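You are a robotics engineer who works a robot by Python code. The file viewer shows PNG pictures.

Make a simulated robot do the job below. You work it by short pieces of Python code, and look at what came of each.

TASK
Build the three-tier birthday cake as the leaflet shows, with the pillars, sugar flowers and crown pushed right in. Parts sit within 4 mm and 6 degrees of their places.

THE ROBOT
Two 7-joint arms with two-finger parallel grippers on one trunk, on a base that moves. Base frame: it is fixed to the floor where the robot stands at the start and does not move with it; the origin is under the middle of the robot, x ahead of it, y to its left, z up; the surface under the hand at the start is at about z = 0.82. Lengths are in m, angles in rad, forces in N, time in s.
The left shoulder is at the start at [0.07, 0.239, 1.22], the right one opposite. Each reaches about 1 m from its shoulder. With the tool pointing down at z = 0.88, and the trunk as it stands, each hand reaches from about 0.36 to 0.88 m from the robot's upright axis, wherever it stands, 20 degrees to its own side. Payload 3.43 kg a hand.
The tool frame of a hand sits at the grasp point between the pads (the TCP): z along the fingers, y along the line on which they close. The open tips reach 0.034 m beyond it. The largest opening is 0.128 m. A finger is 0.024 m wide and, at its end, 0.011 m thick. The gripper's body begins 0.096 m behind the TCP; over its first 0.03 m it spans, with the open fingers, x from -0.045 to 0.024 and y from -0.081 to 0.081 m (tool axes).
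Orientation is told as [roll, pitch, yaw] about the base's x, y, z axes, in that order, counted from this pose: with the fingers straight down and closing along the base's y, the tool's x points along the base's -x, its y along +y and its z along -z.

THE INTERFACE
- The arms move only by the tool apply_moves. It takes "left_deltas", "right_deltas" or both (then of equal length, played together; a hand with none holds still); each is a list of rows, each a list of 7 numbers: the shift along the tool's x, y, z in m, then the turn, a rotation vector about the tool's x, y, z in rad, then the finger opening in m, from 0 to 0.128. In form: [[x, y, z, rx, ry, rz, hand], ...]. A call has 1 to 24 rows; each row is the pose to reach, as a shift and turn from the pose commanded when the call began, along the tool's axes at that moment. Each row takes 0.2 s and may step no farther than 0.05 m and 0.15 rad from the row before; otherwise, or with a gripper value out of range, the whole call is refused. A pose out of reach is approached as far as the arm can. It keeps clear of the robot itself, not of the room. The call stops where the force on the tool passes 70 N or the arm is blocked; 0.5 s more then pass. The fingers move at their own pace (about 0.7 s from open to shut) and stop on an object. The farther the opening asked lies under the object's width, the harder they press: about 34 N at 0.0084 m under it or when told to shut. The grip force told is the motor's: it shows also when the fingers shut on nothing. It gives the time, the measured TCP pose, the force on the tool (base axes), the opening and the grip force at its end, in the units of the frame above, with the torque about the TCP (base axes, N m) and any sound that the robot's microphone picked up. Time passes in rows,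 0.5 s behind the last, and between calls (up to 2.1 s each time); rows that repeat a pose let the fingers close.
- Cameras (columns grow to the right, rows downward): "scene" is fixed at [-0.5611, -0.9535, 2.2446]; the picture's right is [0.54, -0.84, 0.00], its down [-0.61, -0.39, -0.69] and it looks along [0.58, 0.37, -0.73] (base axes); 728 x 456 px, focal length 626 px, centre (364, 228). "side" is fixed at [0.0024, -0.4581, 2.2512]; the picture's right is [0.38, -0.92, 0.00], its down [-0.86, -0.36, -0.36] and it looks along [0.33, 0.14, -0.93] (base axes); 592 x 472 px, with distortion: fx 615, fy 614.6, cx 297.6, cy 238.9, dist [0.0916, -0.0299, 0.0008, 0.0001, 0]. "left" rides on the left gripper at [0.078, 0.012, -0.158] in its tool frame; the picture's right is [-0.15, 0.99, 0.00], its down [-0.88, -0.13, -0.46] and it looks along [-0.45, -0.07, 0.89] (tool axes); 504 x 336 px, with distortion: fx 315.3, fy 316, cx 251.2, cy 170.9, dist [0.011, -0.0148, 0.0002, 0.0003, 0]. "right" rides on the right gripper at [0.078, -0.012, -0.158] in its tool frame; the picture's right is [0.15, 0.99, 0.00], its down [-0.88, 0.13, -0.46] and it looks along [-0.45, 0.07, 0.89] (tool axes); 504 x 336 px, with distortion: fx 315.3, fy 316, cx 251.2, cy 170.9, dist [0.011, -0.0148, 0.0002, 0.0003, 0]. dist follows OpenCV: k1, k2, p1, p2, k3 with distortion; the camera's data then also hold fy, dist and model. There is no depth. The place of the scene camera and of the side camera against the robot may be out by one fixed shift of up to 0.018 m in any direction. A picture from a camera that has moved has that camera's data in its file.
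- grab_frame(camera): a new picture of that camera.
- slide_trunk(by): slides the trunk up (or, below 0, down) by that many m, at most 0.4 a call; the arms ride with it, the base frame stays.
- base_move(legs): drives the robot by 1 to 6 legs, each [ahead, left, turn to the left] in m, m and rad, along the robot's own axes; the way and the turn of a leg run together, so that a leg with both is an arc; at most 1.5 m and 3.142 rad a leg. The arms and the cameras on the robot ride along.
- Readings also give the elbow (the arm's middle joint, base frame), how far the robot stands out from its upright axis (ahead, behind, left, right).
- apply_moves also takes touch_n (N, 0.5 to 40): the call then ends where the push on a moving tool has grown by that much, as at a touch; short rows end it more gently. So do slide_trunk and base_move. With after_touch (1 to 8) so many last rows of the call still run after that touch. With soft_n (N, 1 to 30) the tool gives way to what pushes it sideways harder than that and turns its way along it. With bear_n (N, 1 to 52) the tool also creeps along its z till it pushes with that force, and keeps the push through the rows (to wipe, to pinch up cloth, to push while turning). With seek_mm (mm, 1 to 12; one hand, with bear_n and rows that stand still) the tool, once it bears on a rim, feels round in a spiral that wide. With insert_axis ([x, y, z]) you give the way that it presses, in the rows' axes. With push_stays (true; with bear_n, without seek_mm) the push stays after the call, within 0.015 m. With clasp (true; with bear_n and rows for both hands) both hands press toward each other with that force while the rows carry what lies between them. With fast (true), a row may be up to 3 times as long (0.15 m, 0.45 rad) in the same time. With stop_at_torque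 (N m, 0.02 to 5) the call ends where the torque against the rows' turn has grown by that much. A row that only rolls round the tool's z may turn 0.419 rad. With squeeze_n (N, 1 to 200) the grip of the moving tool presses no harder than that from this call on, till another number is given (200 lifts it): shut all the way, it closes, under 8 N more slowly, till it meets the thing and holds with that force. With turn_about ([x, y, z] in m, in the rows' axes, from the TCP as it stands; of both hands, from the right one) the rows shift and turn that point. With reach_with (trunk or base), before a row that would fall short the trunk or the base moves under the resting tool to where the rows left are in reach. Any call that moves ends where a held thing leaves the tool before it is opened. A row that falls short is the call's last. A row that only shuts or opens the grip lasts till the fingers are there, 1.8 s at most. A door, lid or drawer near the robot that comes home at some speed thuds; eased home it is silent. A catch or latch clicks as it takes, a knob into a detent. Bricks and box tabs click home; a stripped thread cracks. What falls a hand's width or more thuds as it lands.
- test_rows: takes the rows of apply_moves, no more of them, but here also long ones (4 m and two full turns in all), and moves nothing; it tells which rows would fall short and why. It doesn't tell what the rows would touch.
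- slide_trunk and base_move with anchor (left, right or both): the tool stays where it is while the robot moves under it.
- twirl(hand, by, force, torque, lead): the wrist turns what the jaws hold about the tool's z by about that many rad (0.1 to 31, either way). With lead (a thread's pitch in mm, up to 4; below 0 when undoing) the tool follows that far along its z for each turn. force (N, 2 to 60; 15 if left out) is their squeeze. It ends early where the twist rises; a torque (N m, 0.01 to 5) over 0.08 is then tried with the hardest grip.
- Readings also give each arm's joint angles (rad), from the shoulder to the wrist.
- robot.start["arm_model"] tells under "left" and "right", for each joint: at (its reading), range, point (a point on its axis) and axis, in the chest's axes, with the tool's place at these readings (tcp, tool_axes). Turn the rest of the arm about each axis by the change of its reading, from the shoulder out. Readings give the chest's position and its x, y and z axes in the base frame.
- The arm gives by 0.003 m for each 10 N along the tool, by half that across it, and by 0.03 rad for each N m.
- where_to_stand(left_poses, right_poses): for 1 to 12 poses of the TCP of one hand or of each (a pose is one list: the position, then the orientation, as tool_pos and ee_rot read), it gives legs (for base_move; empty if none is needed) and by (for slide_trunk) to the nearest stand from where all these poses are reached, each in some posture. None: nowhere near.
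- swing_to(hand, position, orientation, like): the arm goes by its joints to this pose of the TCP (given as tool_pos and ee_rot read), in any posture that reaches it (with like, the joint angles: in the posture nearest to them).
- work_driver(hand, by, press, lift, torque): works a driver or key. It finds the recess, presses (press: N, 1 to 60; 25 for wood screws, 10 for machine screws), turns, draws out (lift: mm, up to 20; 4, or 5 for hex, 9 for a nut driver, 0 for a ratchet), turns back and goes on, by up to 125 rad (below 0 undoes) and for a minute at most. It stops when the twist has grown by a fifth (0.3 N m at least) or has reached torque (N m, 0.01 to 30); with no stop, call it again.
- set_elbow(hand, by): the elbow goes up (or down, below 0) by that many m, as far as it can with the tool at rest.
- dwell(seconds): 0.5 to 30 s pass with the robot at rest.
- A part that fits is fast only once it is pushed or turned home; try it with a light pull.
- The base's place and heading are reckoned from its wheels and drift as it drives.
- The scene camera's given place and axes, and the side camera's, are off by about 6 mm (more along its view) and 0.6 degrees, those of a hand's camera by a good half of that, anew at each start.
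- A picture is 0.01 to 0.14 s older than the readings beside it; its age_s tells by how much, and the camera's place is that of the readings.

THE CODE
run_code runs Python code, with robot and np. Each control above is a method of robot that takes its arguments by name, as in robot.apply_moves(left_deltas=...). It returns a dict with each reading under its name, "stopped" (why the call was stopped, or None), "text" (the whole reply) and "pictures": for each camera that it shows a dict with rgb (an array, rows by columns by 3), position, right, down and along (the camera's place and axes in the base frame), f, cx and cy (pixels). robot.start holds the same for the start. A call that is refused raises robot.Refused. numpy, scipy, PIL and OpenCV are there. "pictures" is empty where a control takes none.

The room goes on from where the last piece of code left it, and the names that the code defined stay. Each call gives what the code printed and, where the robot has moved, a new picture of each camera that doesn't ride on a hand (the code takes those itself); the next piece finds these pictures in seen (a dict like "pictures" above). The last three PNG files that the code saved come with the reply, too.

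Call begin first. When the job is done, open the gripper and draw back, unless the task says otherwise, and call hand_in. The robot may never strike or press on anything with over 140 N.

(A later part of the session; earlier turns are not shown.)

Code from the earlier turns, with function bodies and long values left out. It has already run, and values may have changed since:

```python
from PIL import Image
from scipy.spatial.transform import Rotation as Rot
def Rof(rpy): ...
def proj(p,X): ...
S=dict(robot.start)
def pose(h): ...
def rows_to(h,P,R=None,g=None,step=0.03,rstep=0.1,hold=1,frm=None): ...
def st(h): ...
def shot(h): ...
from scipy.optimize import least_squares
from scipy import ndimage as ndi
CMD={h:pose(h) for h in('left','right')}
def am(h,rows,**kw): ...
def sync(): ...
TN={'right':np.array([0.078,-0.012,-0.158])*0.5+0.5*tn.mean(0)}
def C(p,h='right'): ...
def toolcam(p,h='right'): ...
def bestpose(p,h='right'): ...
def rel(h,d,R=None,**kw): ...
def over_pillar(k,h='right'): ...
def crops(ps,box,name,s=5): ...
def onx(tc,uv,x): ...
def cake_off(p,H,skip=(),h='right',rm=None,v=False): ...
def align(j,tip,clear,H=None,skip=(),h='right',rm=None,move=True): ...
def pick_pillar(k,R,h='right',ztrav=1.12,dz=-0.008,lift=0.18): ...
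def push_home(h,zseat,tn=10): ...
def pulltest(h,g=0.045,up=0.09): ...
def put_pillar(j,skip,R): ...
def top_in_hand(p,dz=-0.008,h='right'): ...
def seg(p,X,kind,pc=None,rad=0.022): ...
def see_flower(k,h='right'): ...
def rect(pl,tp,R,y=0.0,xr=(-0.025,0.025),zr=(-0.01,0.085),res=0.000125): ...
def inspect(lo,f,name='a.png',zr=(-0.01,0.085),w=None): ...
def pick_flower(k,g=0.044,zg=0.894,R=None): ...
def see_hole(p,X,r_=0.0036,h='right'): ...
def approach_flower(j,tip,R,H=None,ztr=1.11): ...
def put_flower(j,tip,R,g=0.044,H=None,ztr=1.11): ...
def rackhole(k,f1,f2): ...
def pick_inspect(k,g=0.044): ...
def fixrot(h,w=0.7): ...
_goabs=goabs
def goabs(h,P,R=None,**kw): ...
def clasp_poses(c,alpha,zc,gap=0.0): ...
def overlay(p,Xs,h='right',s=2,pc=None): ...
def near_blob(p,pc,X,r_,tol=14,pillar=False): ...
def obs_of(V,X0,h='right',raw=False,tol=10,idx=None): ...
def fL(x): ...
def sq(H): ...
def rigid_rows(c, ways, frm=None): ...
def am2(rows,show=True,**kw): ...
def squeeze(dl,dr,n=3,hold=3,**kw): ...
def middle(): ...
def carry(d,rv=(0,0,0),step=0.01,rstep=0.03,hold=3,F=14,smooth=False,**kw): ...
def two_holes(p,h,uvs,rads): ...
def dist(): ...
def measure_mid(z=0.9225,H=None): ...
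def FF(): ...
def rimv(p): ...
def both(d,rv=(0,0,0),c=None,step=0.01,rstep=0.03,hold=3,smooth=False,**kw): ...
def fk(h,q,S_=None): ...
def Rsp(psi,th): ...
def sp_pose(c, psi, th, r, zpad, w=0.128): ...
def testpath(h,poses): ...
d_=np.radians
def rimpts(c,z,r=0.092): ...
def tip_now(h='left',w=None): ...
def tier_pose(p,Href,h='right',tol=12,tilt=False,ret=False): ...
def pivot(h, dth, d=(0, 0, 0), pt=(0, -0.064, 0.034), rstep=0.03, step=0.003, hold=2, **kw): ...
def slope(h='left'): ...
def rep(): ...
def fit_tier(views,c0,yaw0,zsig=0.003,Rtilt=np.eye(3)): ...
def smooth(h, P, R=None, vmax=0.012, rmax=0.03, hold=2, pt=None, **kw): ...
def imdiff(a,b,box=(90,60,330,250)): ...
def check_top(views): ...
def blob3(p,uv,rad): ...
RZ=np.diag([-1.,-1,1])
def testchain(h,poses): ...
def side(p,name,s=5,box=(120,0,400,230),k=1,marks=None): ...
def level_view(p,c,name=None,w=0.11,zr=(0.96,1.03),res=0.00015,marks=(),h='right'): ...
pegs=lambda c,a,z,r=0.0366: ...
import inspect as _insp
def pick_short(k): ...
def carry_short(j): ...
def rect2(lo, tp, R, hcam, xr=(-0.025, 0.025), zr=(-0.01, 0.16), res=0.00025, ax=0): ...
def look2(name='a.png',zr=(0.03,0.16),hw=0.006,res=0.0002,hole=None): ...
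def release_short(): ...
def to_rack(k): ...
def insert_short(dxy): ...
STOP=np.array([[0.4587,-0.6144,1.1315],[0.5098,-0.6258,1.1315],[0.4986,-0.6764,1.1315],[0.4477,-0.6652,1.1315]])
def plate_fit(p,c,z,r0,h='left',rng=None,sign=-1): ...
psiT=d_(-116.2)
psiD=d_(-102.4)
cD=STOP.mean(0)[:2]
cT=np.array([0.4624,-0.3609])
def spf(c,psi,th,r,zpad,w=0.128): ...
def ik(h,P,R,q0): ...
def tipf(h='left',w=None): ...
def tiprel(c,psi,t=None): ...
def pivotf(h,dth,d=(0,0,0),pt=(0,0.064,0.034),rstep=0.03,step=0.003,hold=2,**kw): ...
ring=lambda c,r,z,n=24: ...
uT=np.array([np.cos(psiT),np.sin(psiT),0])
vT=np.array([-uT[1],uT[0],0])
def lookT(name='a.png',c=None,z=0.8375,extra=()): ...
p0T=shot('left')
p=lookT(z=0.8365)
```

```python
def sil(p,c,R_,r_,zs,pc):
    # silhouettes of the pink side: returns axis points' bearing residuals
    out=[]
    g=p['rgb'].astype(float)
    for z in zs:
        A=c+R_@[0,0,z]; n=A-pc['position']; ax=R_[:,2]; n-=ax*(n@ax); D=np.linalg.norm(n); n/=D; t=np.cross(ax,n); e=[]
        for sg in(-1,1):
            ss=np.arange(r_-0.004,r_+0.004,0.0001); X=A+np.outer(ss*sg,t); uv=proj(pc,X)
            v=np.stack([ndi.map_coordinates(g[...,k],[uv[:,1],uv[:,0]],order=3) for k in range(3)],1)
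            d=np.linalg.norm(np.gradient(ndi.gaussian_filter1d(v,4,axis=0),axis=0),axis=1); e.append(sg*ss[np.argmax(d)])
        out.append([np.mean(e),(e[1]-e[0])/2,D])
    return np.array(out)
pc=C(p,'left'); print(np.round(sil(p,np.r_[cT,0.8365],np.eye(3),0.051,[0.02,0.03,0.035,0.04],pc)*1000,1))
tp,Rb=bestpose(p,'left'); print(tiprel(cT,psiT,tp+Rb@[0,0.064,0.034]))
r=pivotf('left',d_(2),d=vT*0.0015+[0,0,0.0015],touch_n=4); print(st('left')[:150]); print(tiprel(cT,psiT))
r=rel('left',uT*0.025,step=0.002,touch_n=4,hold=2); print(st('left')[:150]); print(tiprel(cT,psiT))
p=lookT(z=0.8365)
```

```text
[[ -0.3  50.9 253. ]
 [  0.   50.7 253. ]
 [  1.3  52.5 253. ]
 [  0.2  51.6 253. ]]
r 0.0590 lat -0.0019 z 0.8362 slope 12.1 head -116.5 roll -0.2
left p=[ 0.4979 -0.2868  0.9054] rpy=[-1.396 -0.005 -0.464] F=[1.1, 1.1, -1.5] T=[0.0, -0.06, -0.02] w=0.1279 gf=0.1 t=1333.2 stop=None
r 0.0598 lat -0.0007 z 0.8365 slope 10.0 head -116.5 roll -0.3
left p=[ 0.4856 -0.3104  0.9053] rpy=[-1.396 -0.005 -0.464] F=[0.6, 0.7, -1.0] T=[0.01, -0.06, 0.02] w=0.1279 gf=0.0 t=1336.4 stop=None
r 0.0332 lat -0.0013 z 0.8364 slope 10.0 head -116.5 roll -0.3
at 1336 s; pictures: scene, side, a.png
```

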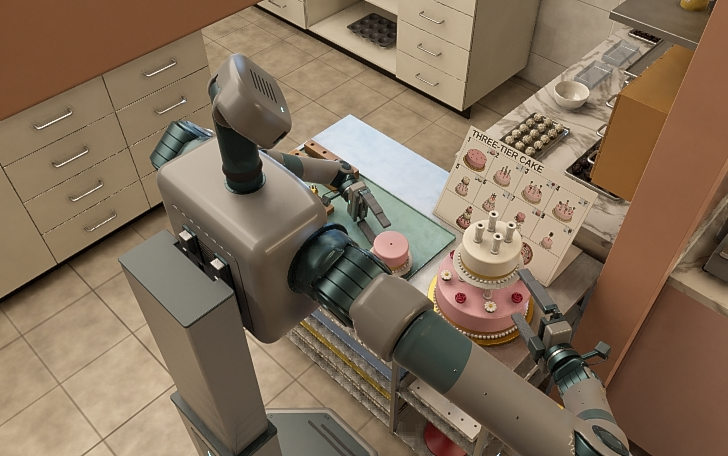

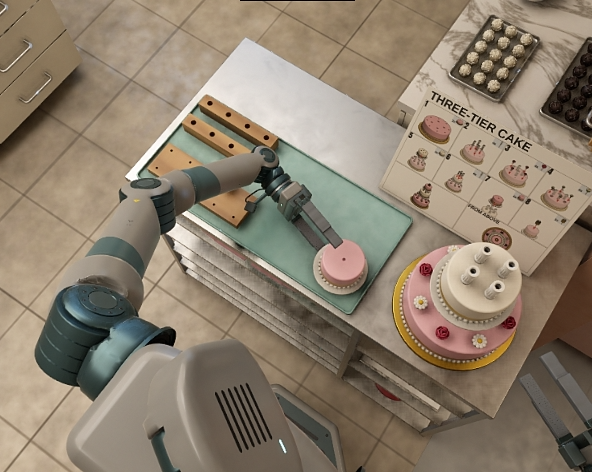

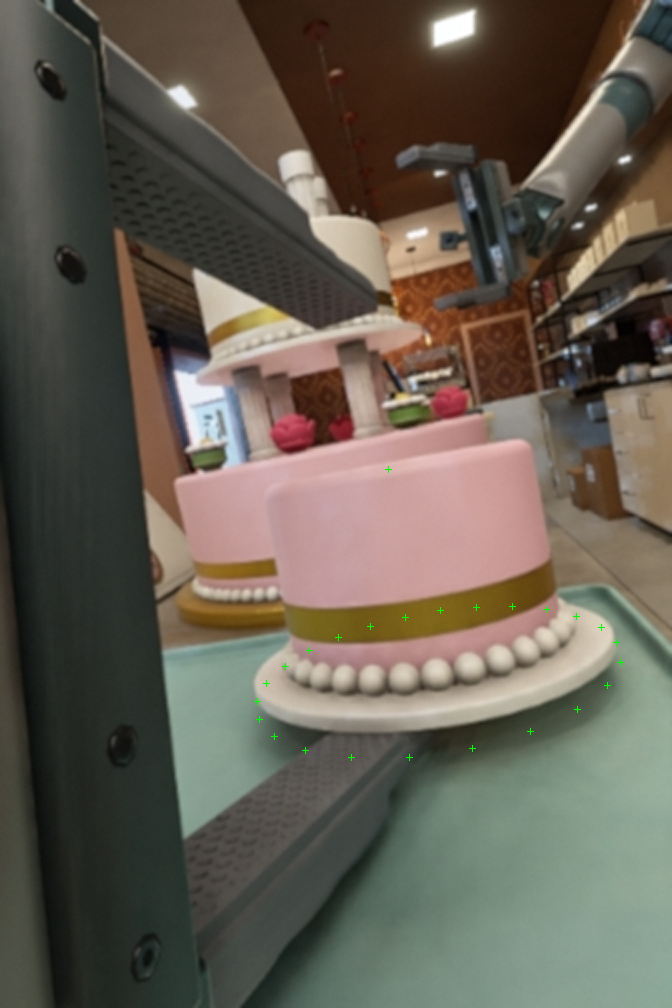

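```python
TM=dict(rp=0.066,rc=0.0512,z1=0.018,z2=0.029)
def tier_pts(c,R_,pc,M):
    cam=R_.T@(pc['position']-c); a0=np.arctan2(cam[1],cam[0]); D=np.hypot(*cam[:2]); P=[];T=[];K=[]
    def arc(r,z,span,k,n):
        for a in a0+np.radians(np.linspace(-span,span,n)):
            P.append([r*np.cos(a),r*np.sin(a),z]); T.append([-np.sin(a),np.cos(a),0]); K.append(k)
    arc(M['rp'],0,62,0,26); arc(M['rc']+0.0004,M['z1'],62,1,16); arc(M['rc']+0.0004,M['z2'],62,2,16)
    b=np.arccos(M['rc']/D)
    for sg in(-1,1):
        for z in np.linspace(0.034,0.062,8): P.append([M['rc']*np.cos(a0+sg*b),M['rc']*np.sin(a0+sg*b),z]); T.append([0,0,1]); K.append(3)
    b=np.arccos(M['rp']/D)
    for sg in(-1,1):
        for z in (0.0015,0.0025,0.0035): P.append([M['rp']*np.cos(a0+sg*b),M['rp']*np.sin(a0+sg*b),z]); T.append([0,0,1]); K.append(4)
    return np.array(P)@R_.T+c,np.array(T)@R_.T,np.array(K)
def tier_fit(p,pc,c,R_,M=None,free=None,wins=(7,4,2.5,2),name=None,fixpose=False):
    M=dict(TM if M is None else M); g=p['rgb'].astype(float); free=free or []
    for w in wins:
        P,T,K=tier_pts(c,R_,pc,M); uv=proj(pc,P); tn=proj(pc,P+T*0.001)-uv; tn/=np.linalg.norm(tn,axis=1)[:,None]; nn=np.c_[-tn[:,1],tn[:,0]]
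        ss=np.arange(-w-2,w+2,0.1); E=[];W=[]
        for u,n_ in zip(uv,nn):
            q=u+np.outer(ss,n_); v=np.stack([ndi.map_coordinates(g[...,k],[q[:,1],q[:,0]],order=1,mode='nearest') for k in range(3)],1)
            d=np.linalg.norm(np.gradient(ndi.gaussian_filter1d(v,7,axis=0),axis=0),axis=1); d[np.abs(ss)>w]=0; j=np.argmax(d); E.append(q[j]); W.append(min(1,d[j]/2.0)*(abs(ss[j])<w-0.15))
        E=np.array(E);W=np.array(W)
        def f(x):
            M2=dict(M); 
            for i,k in enumerate(free): M2[k]=M[k]+x[5+i]
            R2=R_@Rot.from_rotvec([x[3],x[4],0]).as_matrix(); P2,_,_=tier_pts(c+x[:3],R2,pc,M2)
            return np.r_[((proj(pc,P2)-E)*nn).sum(1)*W,x[:5]*(1e4 if fixpose else 1)]
        s=least_squares(f,np.zeros(5+len(free)),loss='soft_l1',f_scale=0.4,x_scale=0.001); x=s.x
        c=c+x[:3]; R_=R_@Rot.from_rotvec([x[3],x[4],0]).as_matrix()
        for i,k in enumerate(free): M[k]+=x[5+i]
    if name:
        im=overlay(p,tier_pts(c,R_,pc,M)[0],s=2,pc=pc); Image.fromarray(im).rotate(-90,expand=True).save(name)
    return c,R_,M,np.median(np.abs(s.fun[:-5]))
pc0=C(p0T,'left')
c,R_,M,e=tier_fit(p0T,pc0,np.r_[cT,0.8375],np.eye(3),free=['rc','z1','z2','rp'],fixpose=True); print(c,M,e)
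c,R_,M,e=tier_fit(p0T,pc0,np.r_[cT,0.8375],np.eye(3),M=M,free=['rc','z1','z2'],name='b.png'); print(c,R_[:,2],M,e)
TM=M
pc=C(p,'left'); R0=Rot.from_rotvec(vT*d_(4)).as_matrix()
c,R_,M,e=tier_fit(p,pc,np.r_[cT,0.8385],R0,name='a.png'); print(c,R_[:,2],e,'slid',(c[:2]-cT)@uT[:2],(c[:2]-cT)@vT[:2])
tp,Rb=bestpose(p,'left'); print('in tool',Rb.T@(c-tp)-[0,0.064,0.034],Rb.T@R_[:,2])
```

```text
[ 0.4638 -0.3609  0.8374] {'rp': np.float64(0.06567798835168034), 'rc': np.float64(0.050043930916661386), 'z1': np.float64(0.021528003221772386), 'z2': np.float64(0.03307091557085522)} 0.0984743985953662
[ 0.4638 -0.3608  0.838 ] [0.001  0.0111 0.9999] {'rp': np.float64(0.06567798835168034), 'rc': np.float64(0.049970757131018), 'z1': np.float64(0.02149171490347815), 'z2': np.float64(0.03307135600822905)} 0.08292961942546224
[ 0.4622 -0.3641  0.8384] [-0.0317 -0.0536  0.9981] 0.09654189066022695 slid 0.0029508688285485524 0.0012053943095802543
in tool [-0.0014 -0.0069  0.0362] [ 0.0008 -0.9936 -0.1126]
at 1336 s; pictures: b.png, a.png
```

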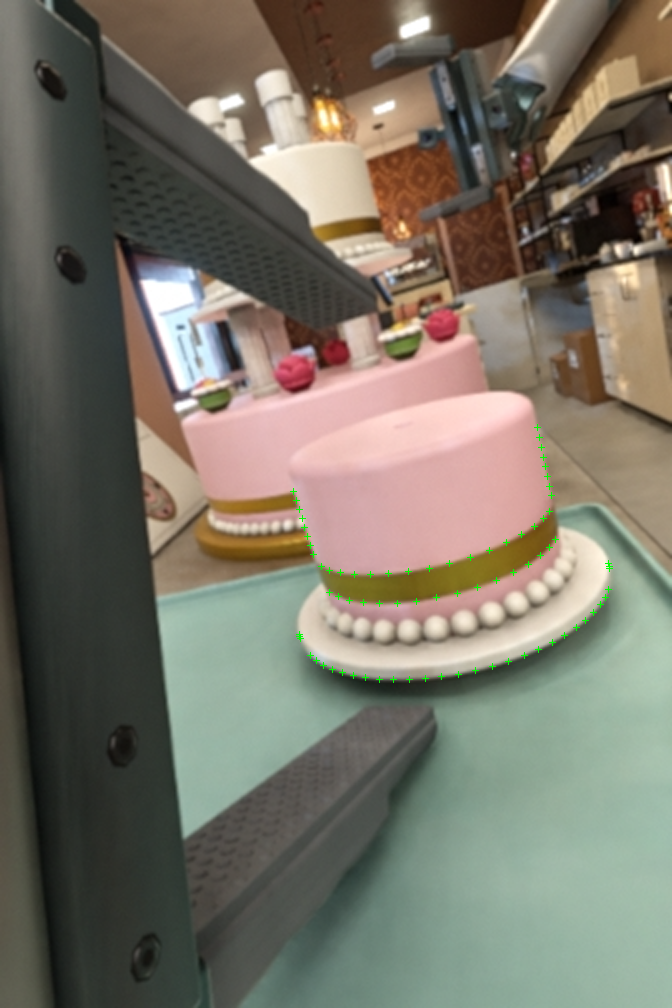

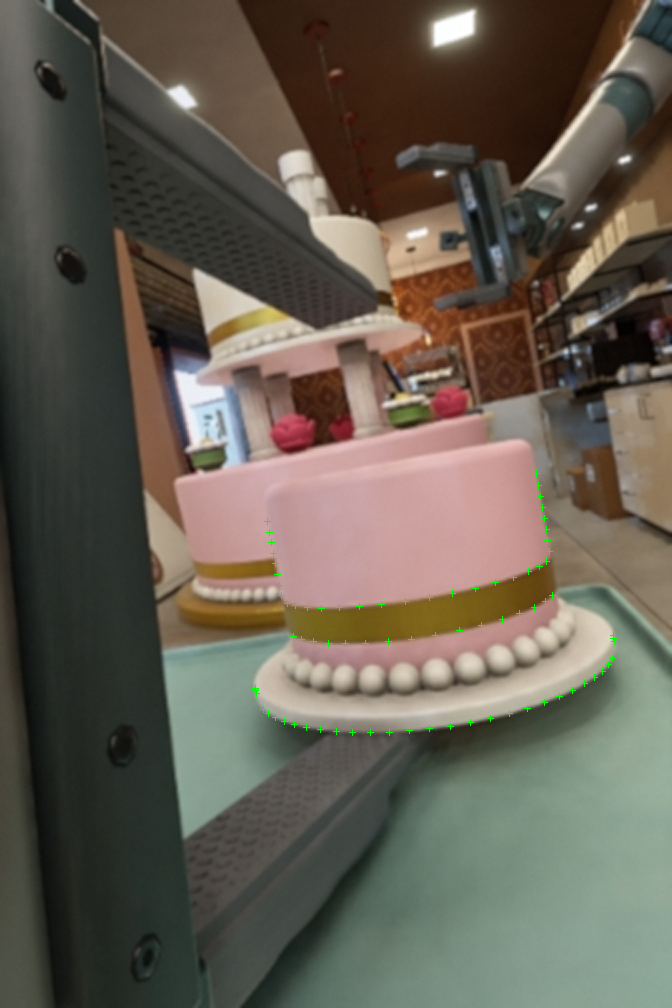

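```python
TS=dict(c=c,R=R_)
def tierstate(name='a.png',dtilt=0,carry=False,wins=(7,4,2.5,2)):
    p=shot('left'); pc=C(p,'left'); tp,Rb=bestpose(p,'left')
    if carry: c0=tp+Rb@TS['ct']; R0=Rb@TS['Rt']
    else: c0=TS['c']+[0,0,0.026*dtilt]; R0=Rot.from_rotvec(vT*dtilt).as_matrix()@TS['R']
    c,R_,M,e=tier_fit(p,pc,c0,R0,name=name,wins=wins); TS.update(c=c,R=R_,ct=Rb.T@(c-tp),Rt=Rb.T@R_,p=p)
    print('tier',c,'axis',R_[:,2],'e %.2f'%e,'| from tip (tool)',np.round((TS['ct']-[0,S['left_width']/2,0.034])*1000,1),TS['Rt'][:,2])
    return p
r=rel('left',uT*0.03+vT*0.0012,step=0.002,touch_n=5,hold=2); print(st('left')[:150]); print(tiprel(cT,psiT))
p=tierstate(dtilt=d_(3.2))
```

```text
left p=[ 0.4751 -0.3376  0.9054] rpy=[-1.398 -0.005 -0.464] F=[0.7, 0.5, -0.6] T=[-0.02, -0.02, 0.02] w=0.1279 gf=0.0 t=1340.2 stop=None
r 0.0745 lat 0.0006 z 0.8511 slope -13.5 head 65.3 roll 0.6
code116:9: RuntimeWarning: invalid value encountered in arccos
  b=np.arccos(M['rc']/D)
code116:12: RuntimeWarning: invalid value encountered in arccos
  b=np.arccos(M['rp']/D)
Traceback (most recent call last):
  File "code117", line 11, in <module>
    p=tierstate(dtilt=d_(3.2))
  File "code117", line 7, in tierstate
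    c,R_,M,e=tier_fit(p,pc,c0,R0,name=name,wins=wins); TS.update(c=c,R=R_,ct=Rb.T@(c-tp),Rt=Rb.T@R_,p=p)
             ~~~~~~~~^^^^^^^^^^^^^^^^^^^^^^^^^^^^^^^^
  File "code116", line 30, in tier_fit
    s=least_squares(f,np.zeros(5+len(free)),loss='soft_l1',f_scale=0.4,x_scale=0.001); x=s.x
ValueError: Residuals are not finite in the initial point.
at 1340 s; pictures: scene, side
```

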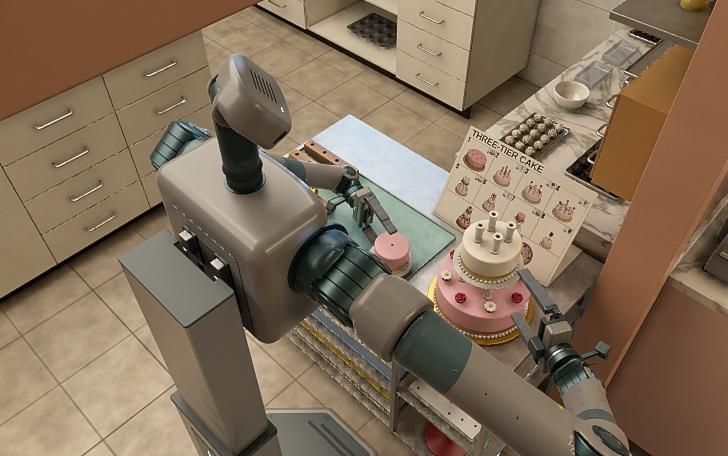

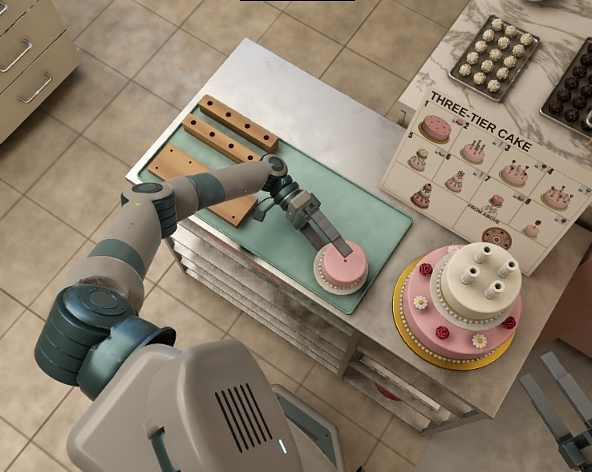

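```python
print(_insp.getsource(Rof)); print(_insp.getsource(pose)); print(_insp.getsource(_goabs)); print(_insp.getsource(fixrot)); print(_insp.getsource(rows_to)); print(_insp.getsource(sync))
R0=np.diag([-1.,1.,-1.])
import types,dis
used=set()
for k,f in list(globals().items()):
    if isinstance(f,types.FunctionType) and f.__globals__ is globals():
        def walk(co):
            for i in dis.get_instructions(co):
                if i.opname=='LOAD_GLOBAL': used.add(i.argval)
            for c_ in co.co_consts:
                if isinstance(c_,types.CodeType): walk(c_)
        walk(f.__code__)
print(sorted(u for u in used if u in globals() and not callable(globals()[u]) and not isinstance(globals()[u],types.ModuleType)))
CMD['left']=pose('left'); print(CMD); print(tiprel(cT,psiT))
p=tierstate(dtilt=d_(3.2))
```

```text
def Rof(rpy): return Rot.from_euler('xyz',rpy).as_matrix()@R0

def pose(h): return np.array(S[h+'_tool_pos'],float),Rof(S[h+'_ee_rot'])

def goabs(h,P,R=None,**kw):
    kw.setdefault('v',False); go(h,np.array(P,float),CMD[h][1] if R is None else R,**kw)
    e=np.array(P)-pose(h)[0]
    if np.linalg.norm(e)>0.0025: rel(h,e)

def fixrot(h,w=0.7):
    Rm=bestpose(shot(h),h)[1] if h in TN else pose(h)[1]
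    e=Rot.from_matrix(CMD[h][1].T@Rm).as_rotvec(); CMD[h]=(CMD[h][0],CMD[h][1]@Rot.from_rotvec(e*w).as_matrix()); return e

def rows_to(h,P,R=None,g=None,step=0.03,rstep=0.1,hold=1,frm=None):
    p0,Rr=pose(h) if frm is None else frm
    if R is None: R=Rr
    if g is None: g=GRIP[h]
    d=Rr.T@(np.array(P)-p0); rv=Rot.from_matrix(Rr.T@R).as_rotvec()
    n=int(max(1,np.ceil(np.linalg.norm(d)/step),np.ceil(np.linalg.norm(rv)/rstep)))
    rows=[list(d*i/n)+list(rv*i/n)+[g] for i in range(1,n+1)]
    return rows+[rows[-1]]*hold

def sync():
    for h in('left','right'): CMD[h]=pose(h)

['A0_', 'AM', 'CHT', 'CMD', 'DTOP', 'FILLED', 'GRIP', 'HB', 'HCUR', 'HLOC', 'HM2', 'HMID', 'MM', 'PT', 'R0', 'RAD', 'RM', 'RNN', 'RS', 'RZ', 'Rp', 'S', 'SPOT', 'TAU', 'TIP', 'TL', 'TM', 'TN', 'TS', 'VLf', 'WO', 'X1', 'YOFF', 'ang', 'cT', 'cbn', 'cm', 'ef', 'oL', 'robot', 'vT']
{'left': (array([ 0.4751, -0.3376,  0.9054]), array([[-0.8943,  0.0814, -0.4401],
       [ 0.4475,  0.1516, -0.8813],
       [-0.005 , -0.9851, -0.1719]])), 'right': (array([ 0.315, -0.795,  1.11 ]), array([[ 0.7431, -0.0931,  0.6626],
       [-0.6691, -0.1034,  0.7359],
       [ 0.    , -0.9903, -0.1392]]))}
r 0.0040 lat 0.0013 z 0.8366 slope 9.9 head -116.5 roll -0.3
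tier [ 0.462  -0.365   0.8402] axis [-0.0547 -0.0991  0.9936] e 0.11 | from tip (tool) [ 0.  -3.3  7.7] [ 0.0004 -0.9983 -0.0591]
at 1340 s; pictures: a.png
```

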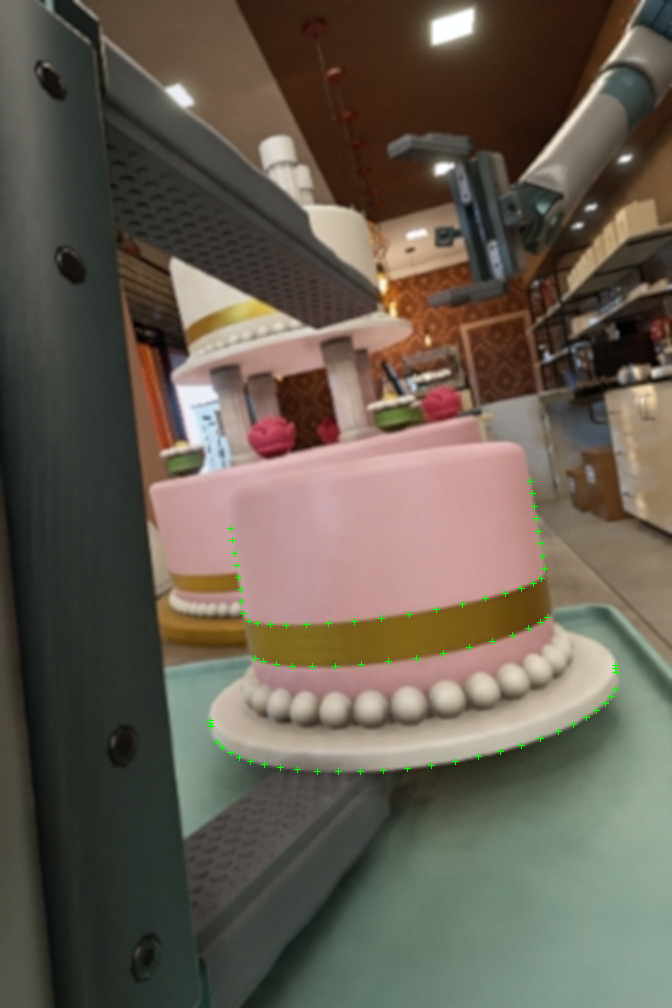

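```python
r=rel('left',uT*0.028,step=0.002,touch_n=5,hold=2); print(st('left')[:150]); print(tiprel(cT,psiT))
p=tierstate(dtilt=d_(2.8))
```

```text
left p=[ 0.4623 -0.3612  0.9063] rpy=[-1.398 -0.005 -0.464] F=[0.2, 0.6, -0.2] T=[-0.01, 0.04, -0.01] w=0.1279 gf=0.0 t=1343.8 stop=None
r -0.0228 lat 0.0002 z 0.8375 slope 9.9 head -116.5 roll -0.3
tier [ 0.4619 -0.3648  0.8407] axis [-0.0773 -0.1449  0.9864] e 0.10 | from tip (tool) [ -0.3   0.2 -18.6] [ 0.0005 -1.     -0.0082]
at 1344 s; pictures: scene, side, a.png
```

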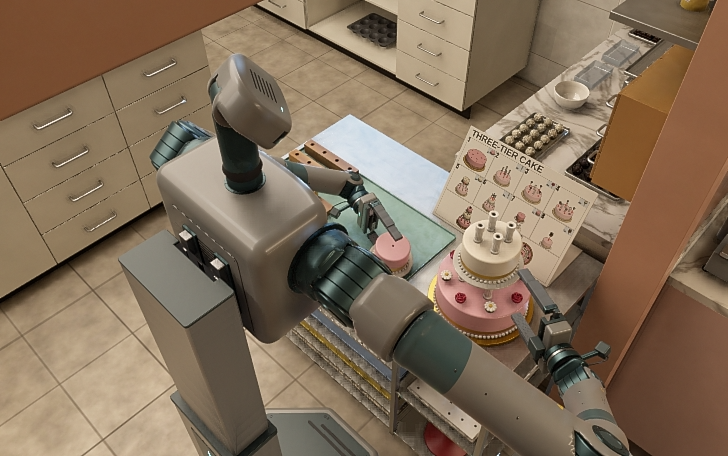

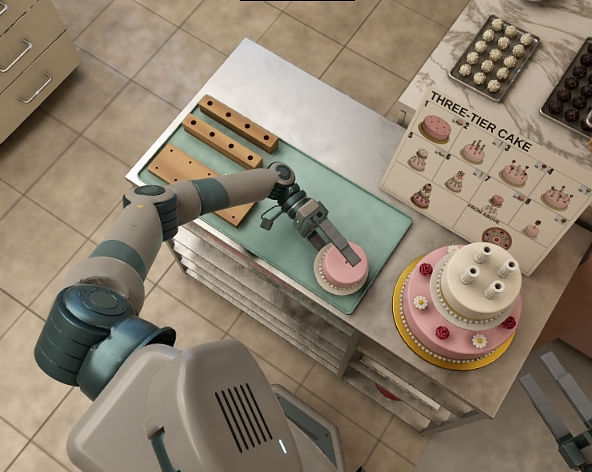

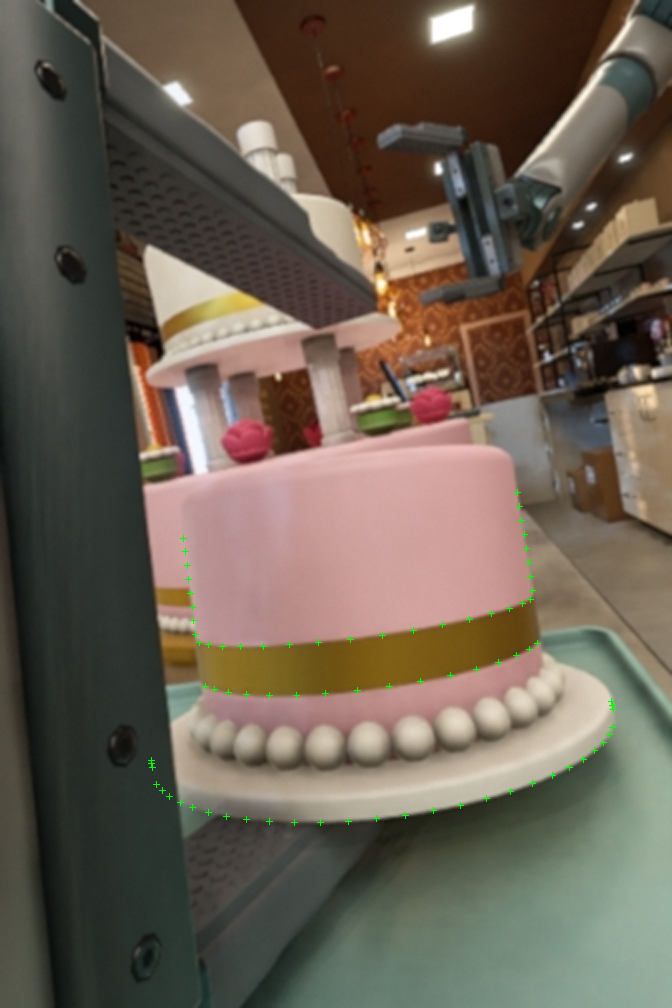

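```python
F0=np.array(robot.dwell(seconds=0.8)['left_ft_force']); print(F0)
r=pivotf('left',d_(9.9),d=(0,0,0.008),pt=(0,0.064,-0.051),rstep=0.012,hold=3); print(st('left')[:150]); print(tiprel(cT,psiT))
print(robot.dwell(seconds=1.5)['left_ft_force'])
p=tierstate(carry=True)
```

```text
[-1.1 -0.3 -1. ]
left p=[ 0.4677 -0.3533  0.923 ] rpy=[-1.567 -0.003 -0.463] F=[-0.2, -0.4, -2.9] T=[0.05, -0.01, -0.01] w=0.1279 gf=0.0 t=1348.3 stop=None
r -0.0246 lat 0.0014 z 0.8589 slope 0.2 head -116.5 roll -0.2
[0.6, -0.3, -3.8]
tier [ 0.462  -0.3669  0.8588] axis [-0.0045  0.0002  1.    ] e 0.18 | from tip (tool) [ -0.4   0.6 -18.7] [ 0.001  -1.     -0.0017]
at 1350 s; pictures: scene, side, a.png
```

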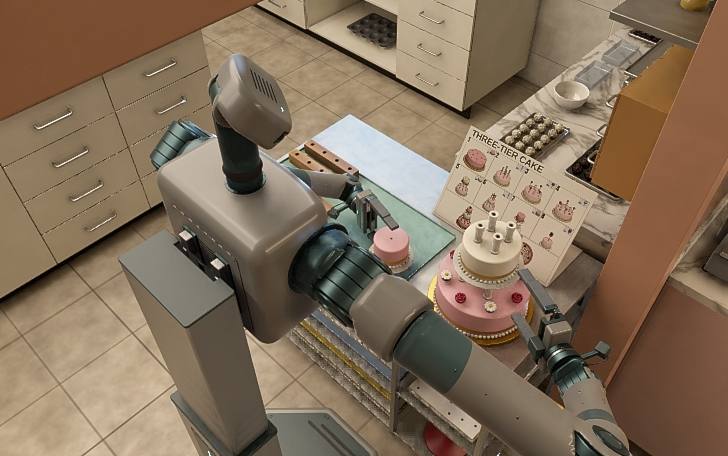

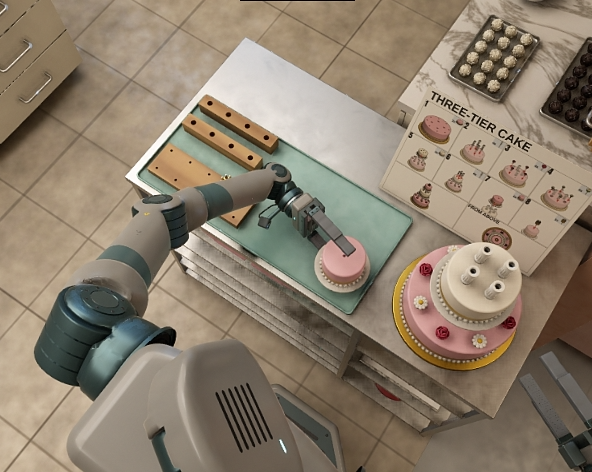

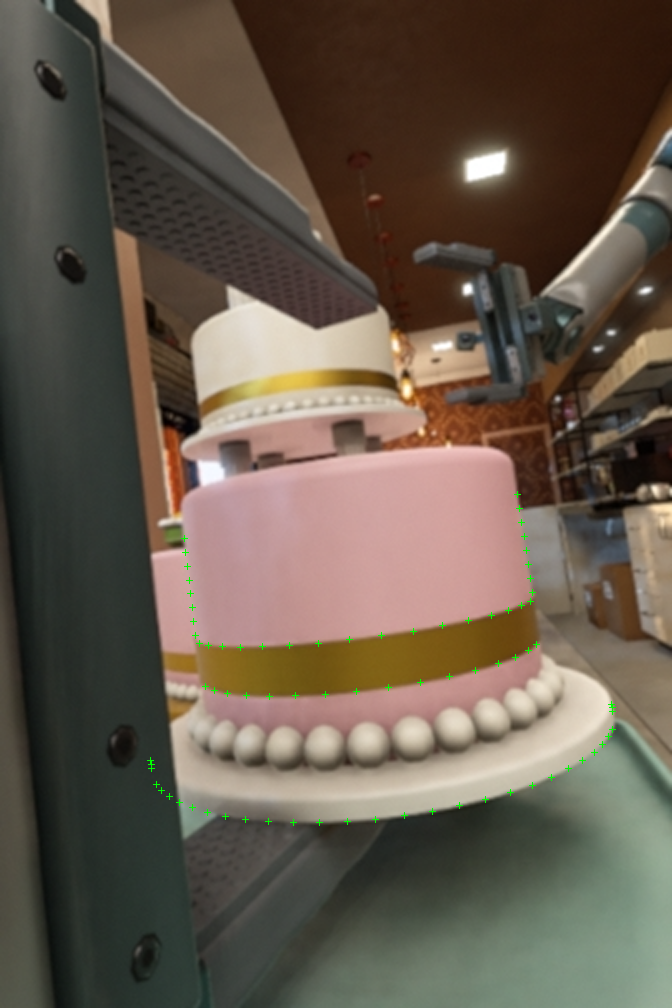

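```python
w0=0.128; w1=0.086; n=12
rows=[]
for i in range(1,n+1):
    w=w0+(w1-w0)*i/n; rows.append([0,(w0-w)/2*0.5,0,0,0,0,w])
r=am('left',rows+[rows[-1]]*3); print(st('left')[:170]); print(tiprel(cT,psiT))
TS['ct']=TS['ct']+[0,-(w0-w1)/2,0]
p=tierstate(carry=True)
```

```text
left p=[ 0.4673 -0.3538  0.9138] rpy=[-1.565 -0.001 -0.465] F=[-0.3, 1.1, -2.4] T=[0.06, -0.03, -0.01] w=0.0863 gf=1.1 t=1353.9 stop=None
r -0.0252 lat 0.0010 z 0.8705 slope 0.3 head -116.6 roll -0.1
tier [ 0.4612 -0.3675  0.8701] axis [-0.0031 -0.0036  1.    ] e 0.17 | from tip (tool) [ -0.4   0.8 -18.7] [ 0.0002 -1.      0.0003]
at 1354 s; pictures: scene, side, a.png
```

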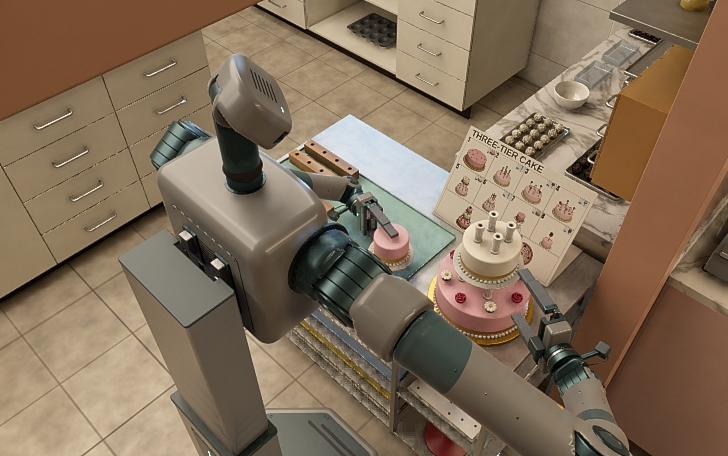

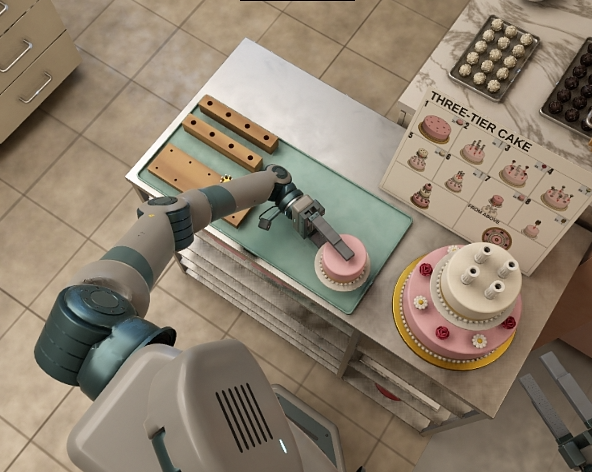

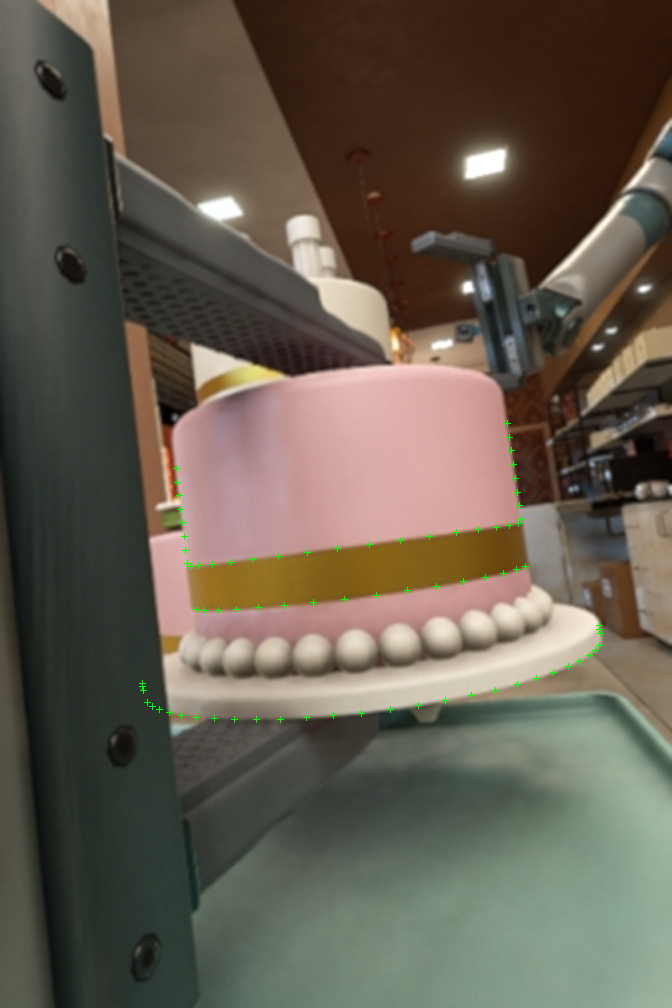

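```python
r=am('left',[[0,0,0,0,0,0,0.0828],[0,0,0,0,0,0,0.0828],[0,0,0,0,0,0,0.0796]]+[[0,0,0,0,0,0,0.0796]]*3); print(st('left')[:170])
TS['ct']=TS['ct']+[0,-0.0032,0]
p=tierstate('b.png',carry=True)
def pegs_tool(a=0,dz=0.0115):
    ct=TS['ct']; return np.array([[ct[0]+0.0366*np.sin(a+k),S['left_width']/2+dz,ct[2]+0.0366*np.cos(a+k)] for k in np.radians([45,135,225,315])])
tc=toolcam(p,'left')
im=overlay(p,list(pegs_tool(d_(0)))+list(pegs_tool(d_(5)))+list(pegs_tool(d_(-5))),s=6,pc=tc); uv=proj(tc,pegs_tool()[1])*6
Image.fromarray(im[int(uv[1])-200:int(uv[1])+200,int(uv[0])-150:int(uv[0])+150]).rotate(-90,expand=True).resize((800,600)).save('a.png')
```

```text
left p=[ 0.4672 -0.3532  0.913 ] rpy=[-1.575 -0.001 -0.467] F=[0.4, 0.7, -3.1] T=[0.05, -0.01, 0.02] w=0.0805 gf=2.0 t=1355.3 stop=None
tier [ 0.461  -0.3672  0.8728] axis [0.001  0.0035 1.    ] e 0.20 | from tip (tool) [ -0.3   0.7 -18.9] [-0.     -1.      0.0008]
at 1355 s; pictures: scene, side, b.png, a.png
```

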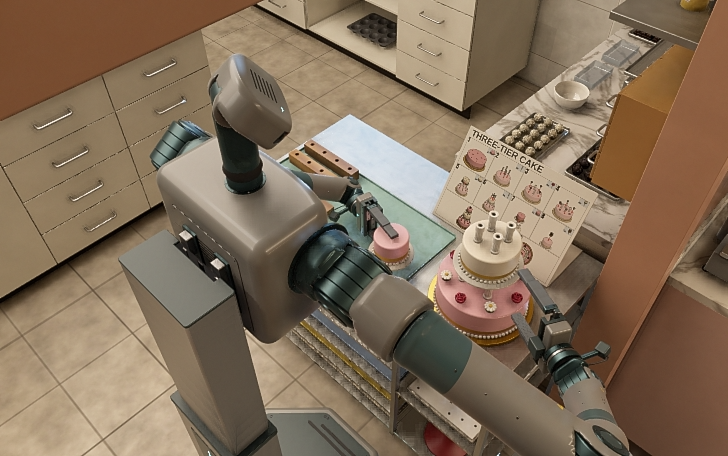

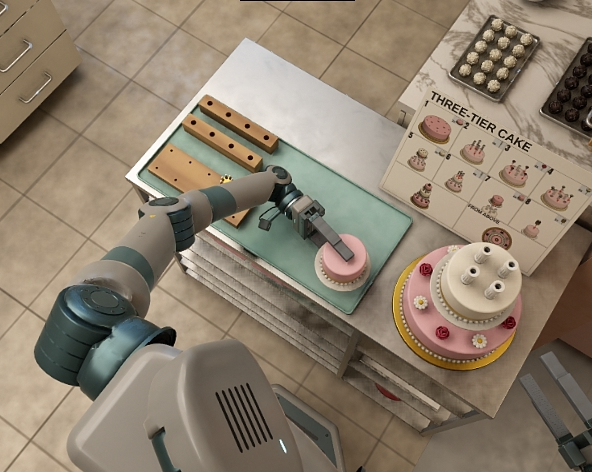

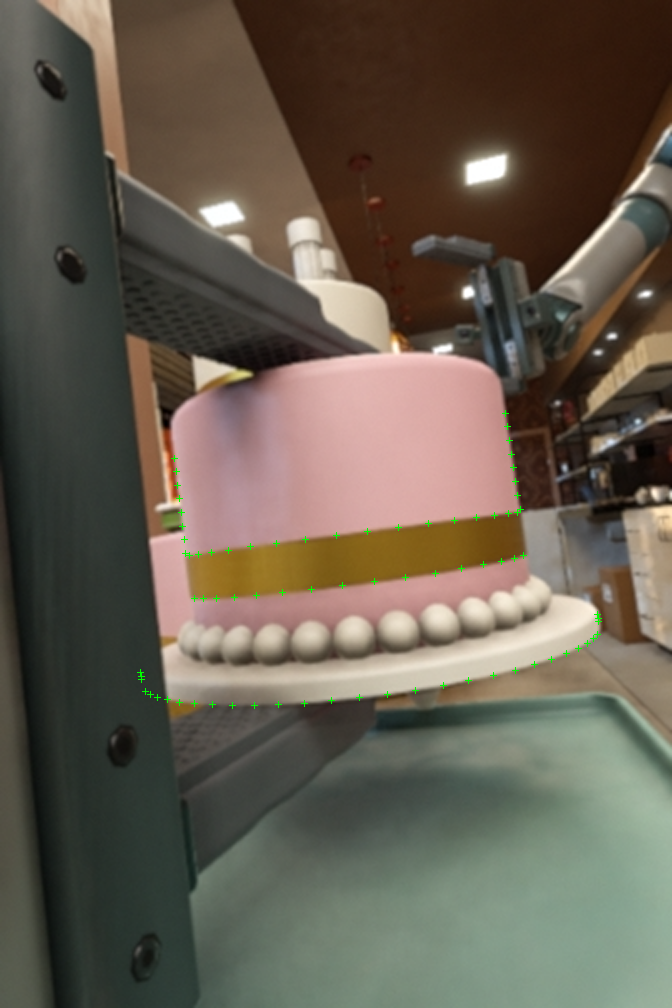

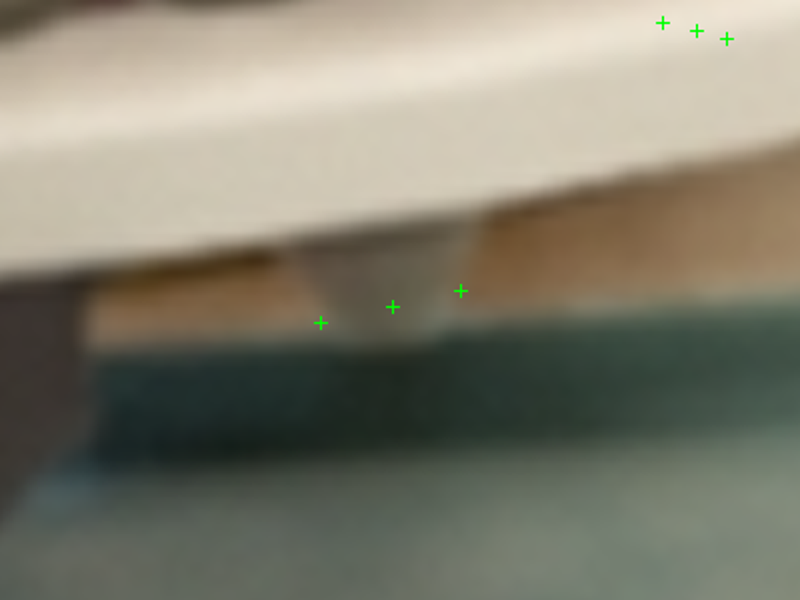

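```python
fixrot('left'); CMD['left']=(bestpose(shot('left'),'left')[0],CMD['left'][1])
ctT=np.array([TS['ct'][0],S['left_width']/2,TS['ct'][2]]); print(ctT)
def tcp_for(c,z,psi): 
    R=Rsp(psi,0)@RZ; return np.r_[c[:2],z]-R@ctT,R
P,R=tcp_for(np.array([0.466,-0.365]),1.175,d_(-114))
smooth('left',P,R)
p=tierstate('a.png',carry=True); print(S['left_joint angles'],S['chest position'])
```

```text
[-0.0003  0.0403  0.0151]
left p=[ 0.4686 -0.3529  1.0631] rpy=[-1.567 -0.003 -0.441] F=[0.1, -0.5, -3.7] T=[0.02, -0.01, -0.01] w=0.0805 gf=1.1 t=1359.8 stop=None
left p=[ 0.4706 -0.3512  1.2154] rpy=[-1.566  0.002 -0.413] F=[0.0, 0.3, -4.3] T=[0.06, -0.03, -0.02] w=0.0805 gf=1.4 t=1364.3 stop=None
tier [ 0.4659 -0.3656  1.1748] axis [ 0.0003 -0.0074  1.    ] e 0.12 | from tip (tool) [ -0.3   0.7 -19. ] [-0.0004 -1.      0.0021]
[0.731, 0.782, -0.873, 1.703, 2.538, -1.096, 0.11] [-0.0675, -0.3446, 1.427]
at 1364 s; pictures: scene, side, a.png
```

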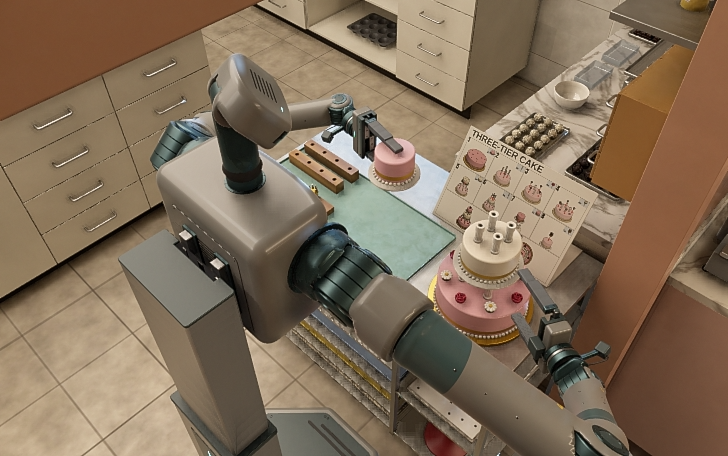

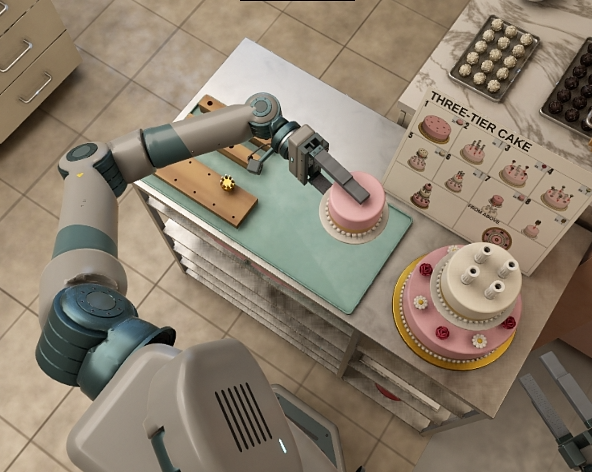

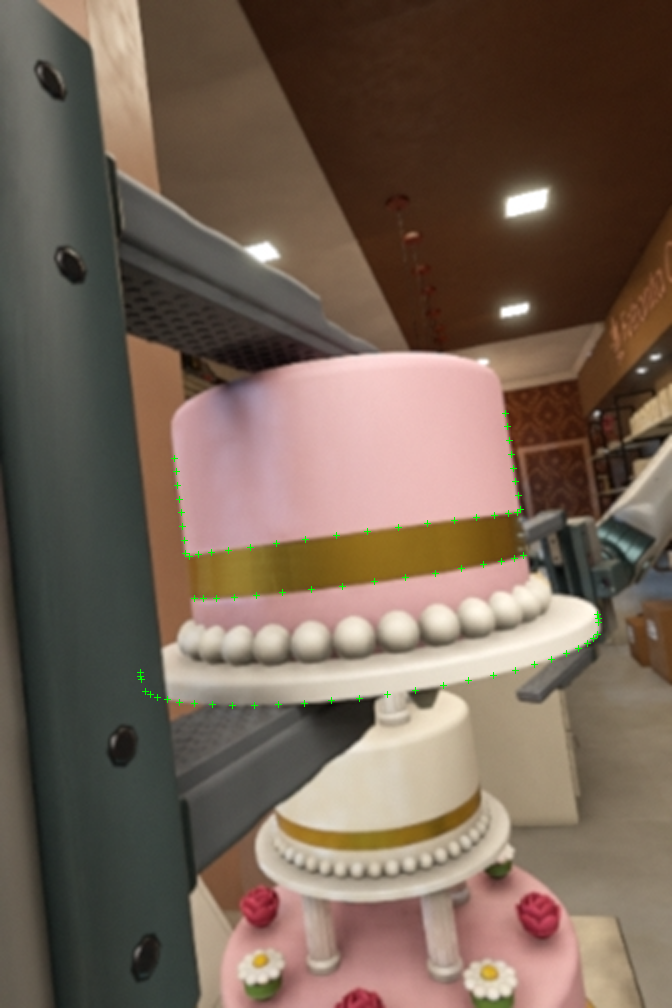

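```python
Ro=Rsp(d_(40),d_(4))@RZ; camp=np.array([0.283,-0.935,1.138]); Po=camp-Ro@TN['right']; print(Po, Po+Ro@[0,0.064,0.034], Po+Ro@[0,-0.064,0.034])
goabs('right',Po,Ro,step=0.015)
P,R=tcp_for(cD-0.10*np.array([np.cos(psiD),np.sin(psiD)]),1.175,psiD); smooth('left',P,R)
P,R=tcp_for(cD,1.168,psiD); smooth('left',P,R,vmax=0.008)
p=tierstate('a.png',carry=True); print(cD)
pr=shot('right')
def pegs_now(dz=0.0115):
    tp,Rb=bestpose(TS['p'],'left'); return pegs_tool(0,dz)@Rb.T+tp
print(pegs_now(),STOP)
Image.fromarray(overlay(pr,list(STOP)+list(pegs_now()),'right',3)).rotate(-90,expand=True).crop((200,300,1008,1000)).save('b.png')
```

```text
[ 0.3532 -0.7746  1.115 ] [ 0.3758 -0.7556  1.0488] [ 0.3826 -0.7499  1.1765]
left p=[ 0.4879 -0.4433  1.2145] rpy=[-1.565  0.006 -0.315] F=[-0.2, -0.7, -3.3] T=[0.07, 0.03, -0.02] w=0.0805 gf=1.7 t=1368.5 stop=None
left p=[ 0.5036 -0.5333  1.2151] rpy=[-1.562  0.001 -0.214] F=[-0.2, -0.3, -3.1] T=[0.06, -0.02, -0.01] w=0.0805 gf=2.1 t=1371.6 stop=None
left p=[ 0.483  -0.6321  1.2068] rpy=[-1.562  0.001 -0.214] F=[0.7, -0.6, -3.2] T=[0.02, -0.04, 0.01] w=0.0805 gf=1.9 t=1376.1 stop=None
tier [ 0.4804 -0.647   1.1655] axis [-0.0021 -0.0055  1.    ] e 0.12 | from tip (tool) [ -0.7   0.5 -18.5] [ 0.0028 -1.     -0.0027]
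[ 0.4787 -0.6454]
[[ 0.4496 -0.6666  1.1544]
 [ 0.4606 -0.6161  1.1549]
 [ 0.5112 -0.6271  1.1548]
 [ 0.5002 -0.6776  1.1543]] [[ 0.4587 -0.6144  1.1315]
 [ 0.5098 -0.6258  1.1315]
 [ 0.4986 -0.6764  1.1315]
 [ 0.4477 -0.6652  1.1315]]
at 1376 s; pictures: scene, side, a.png, b.png
```

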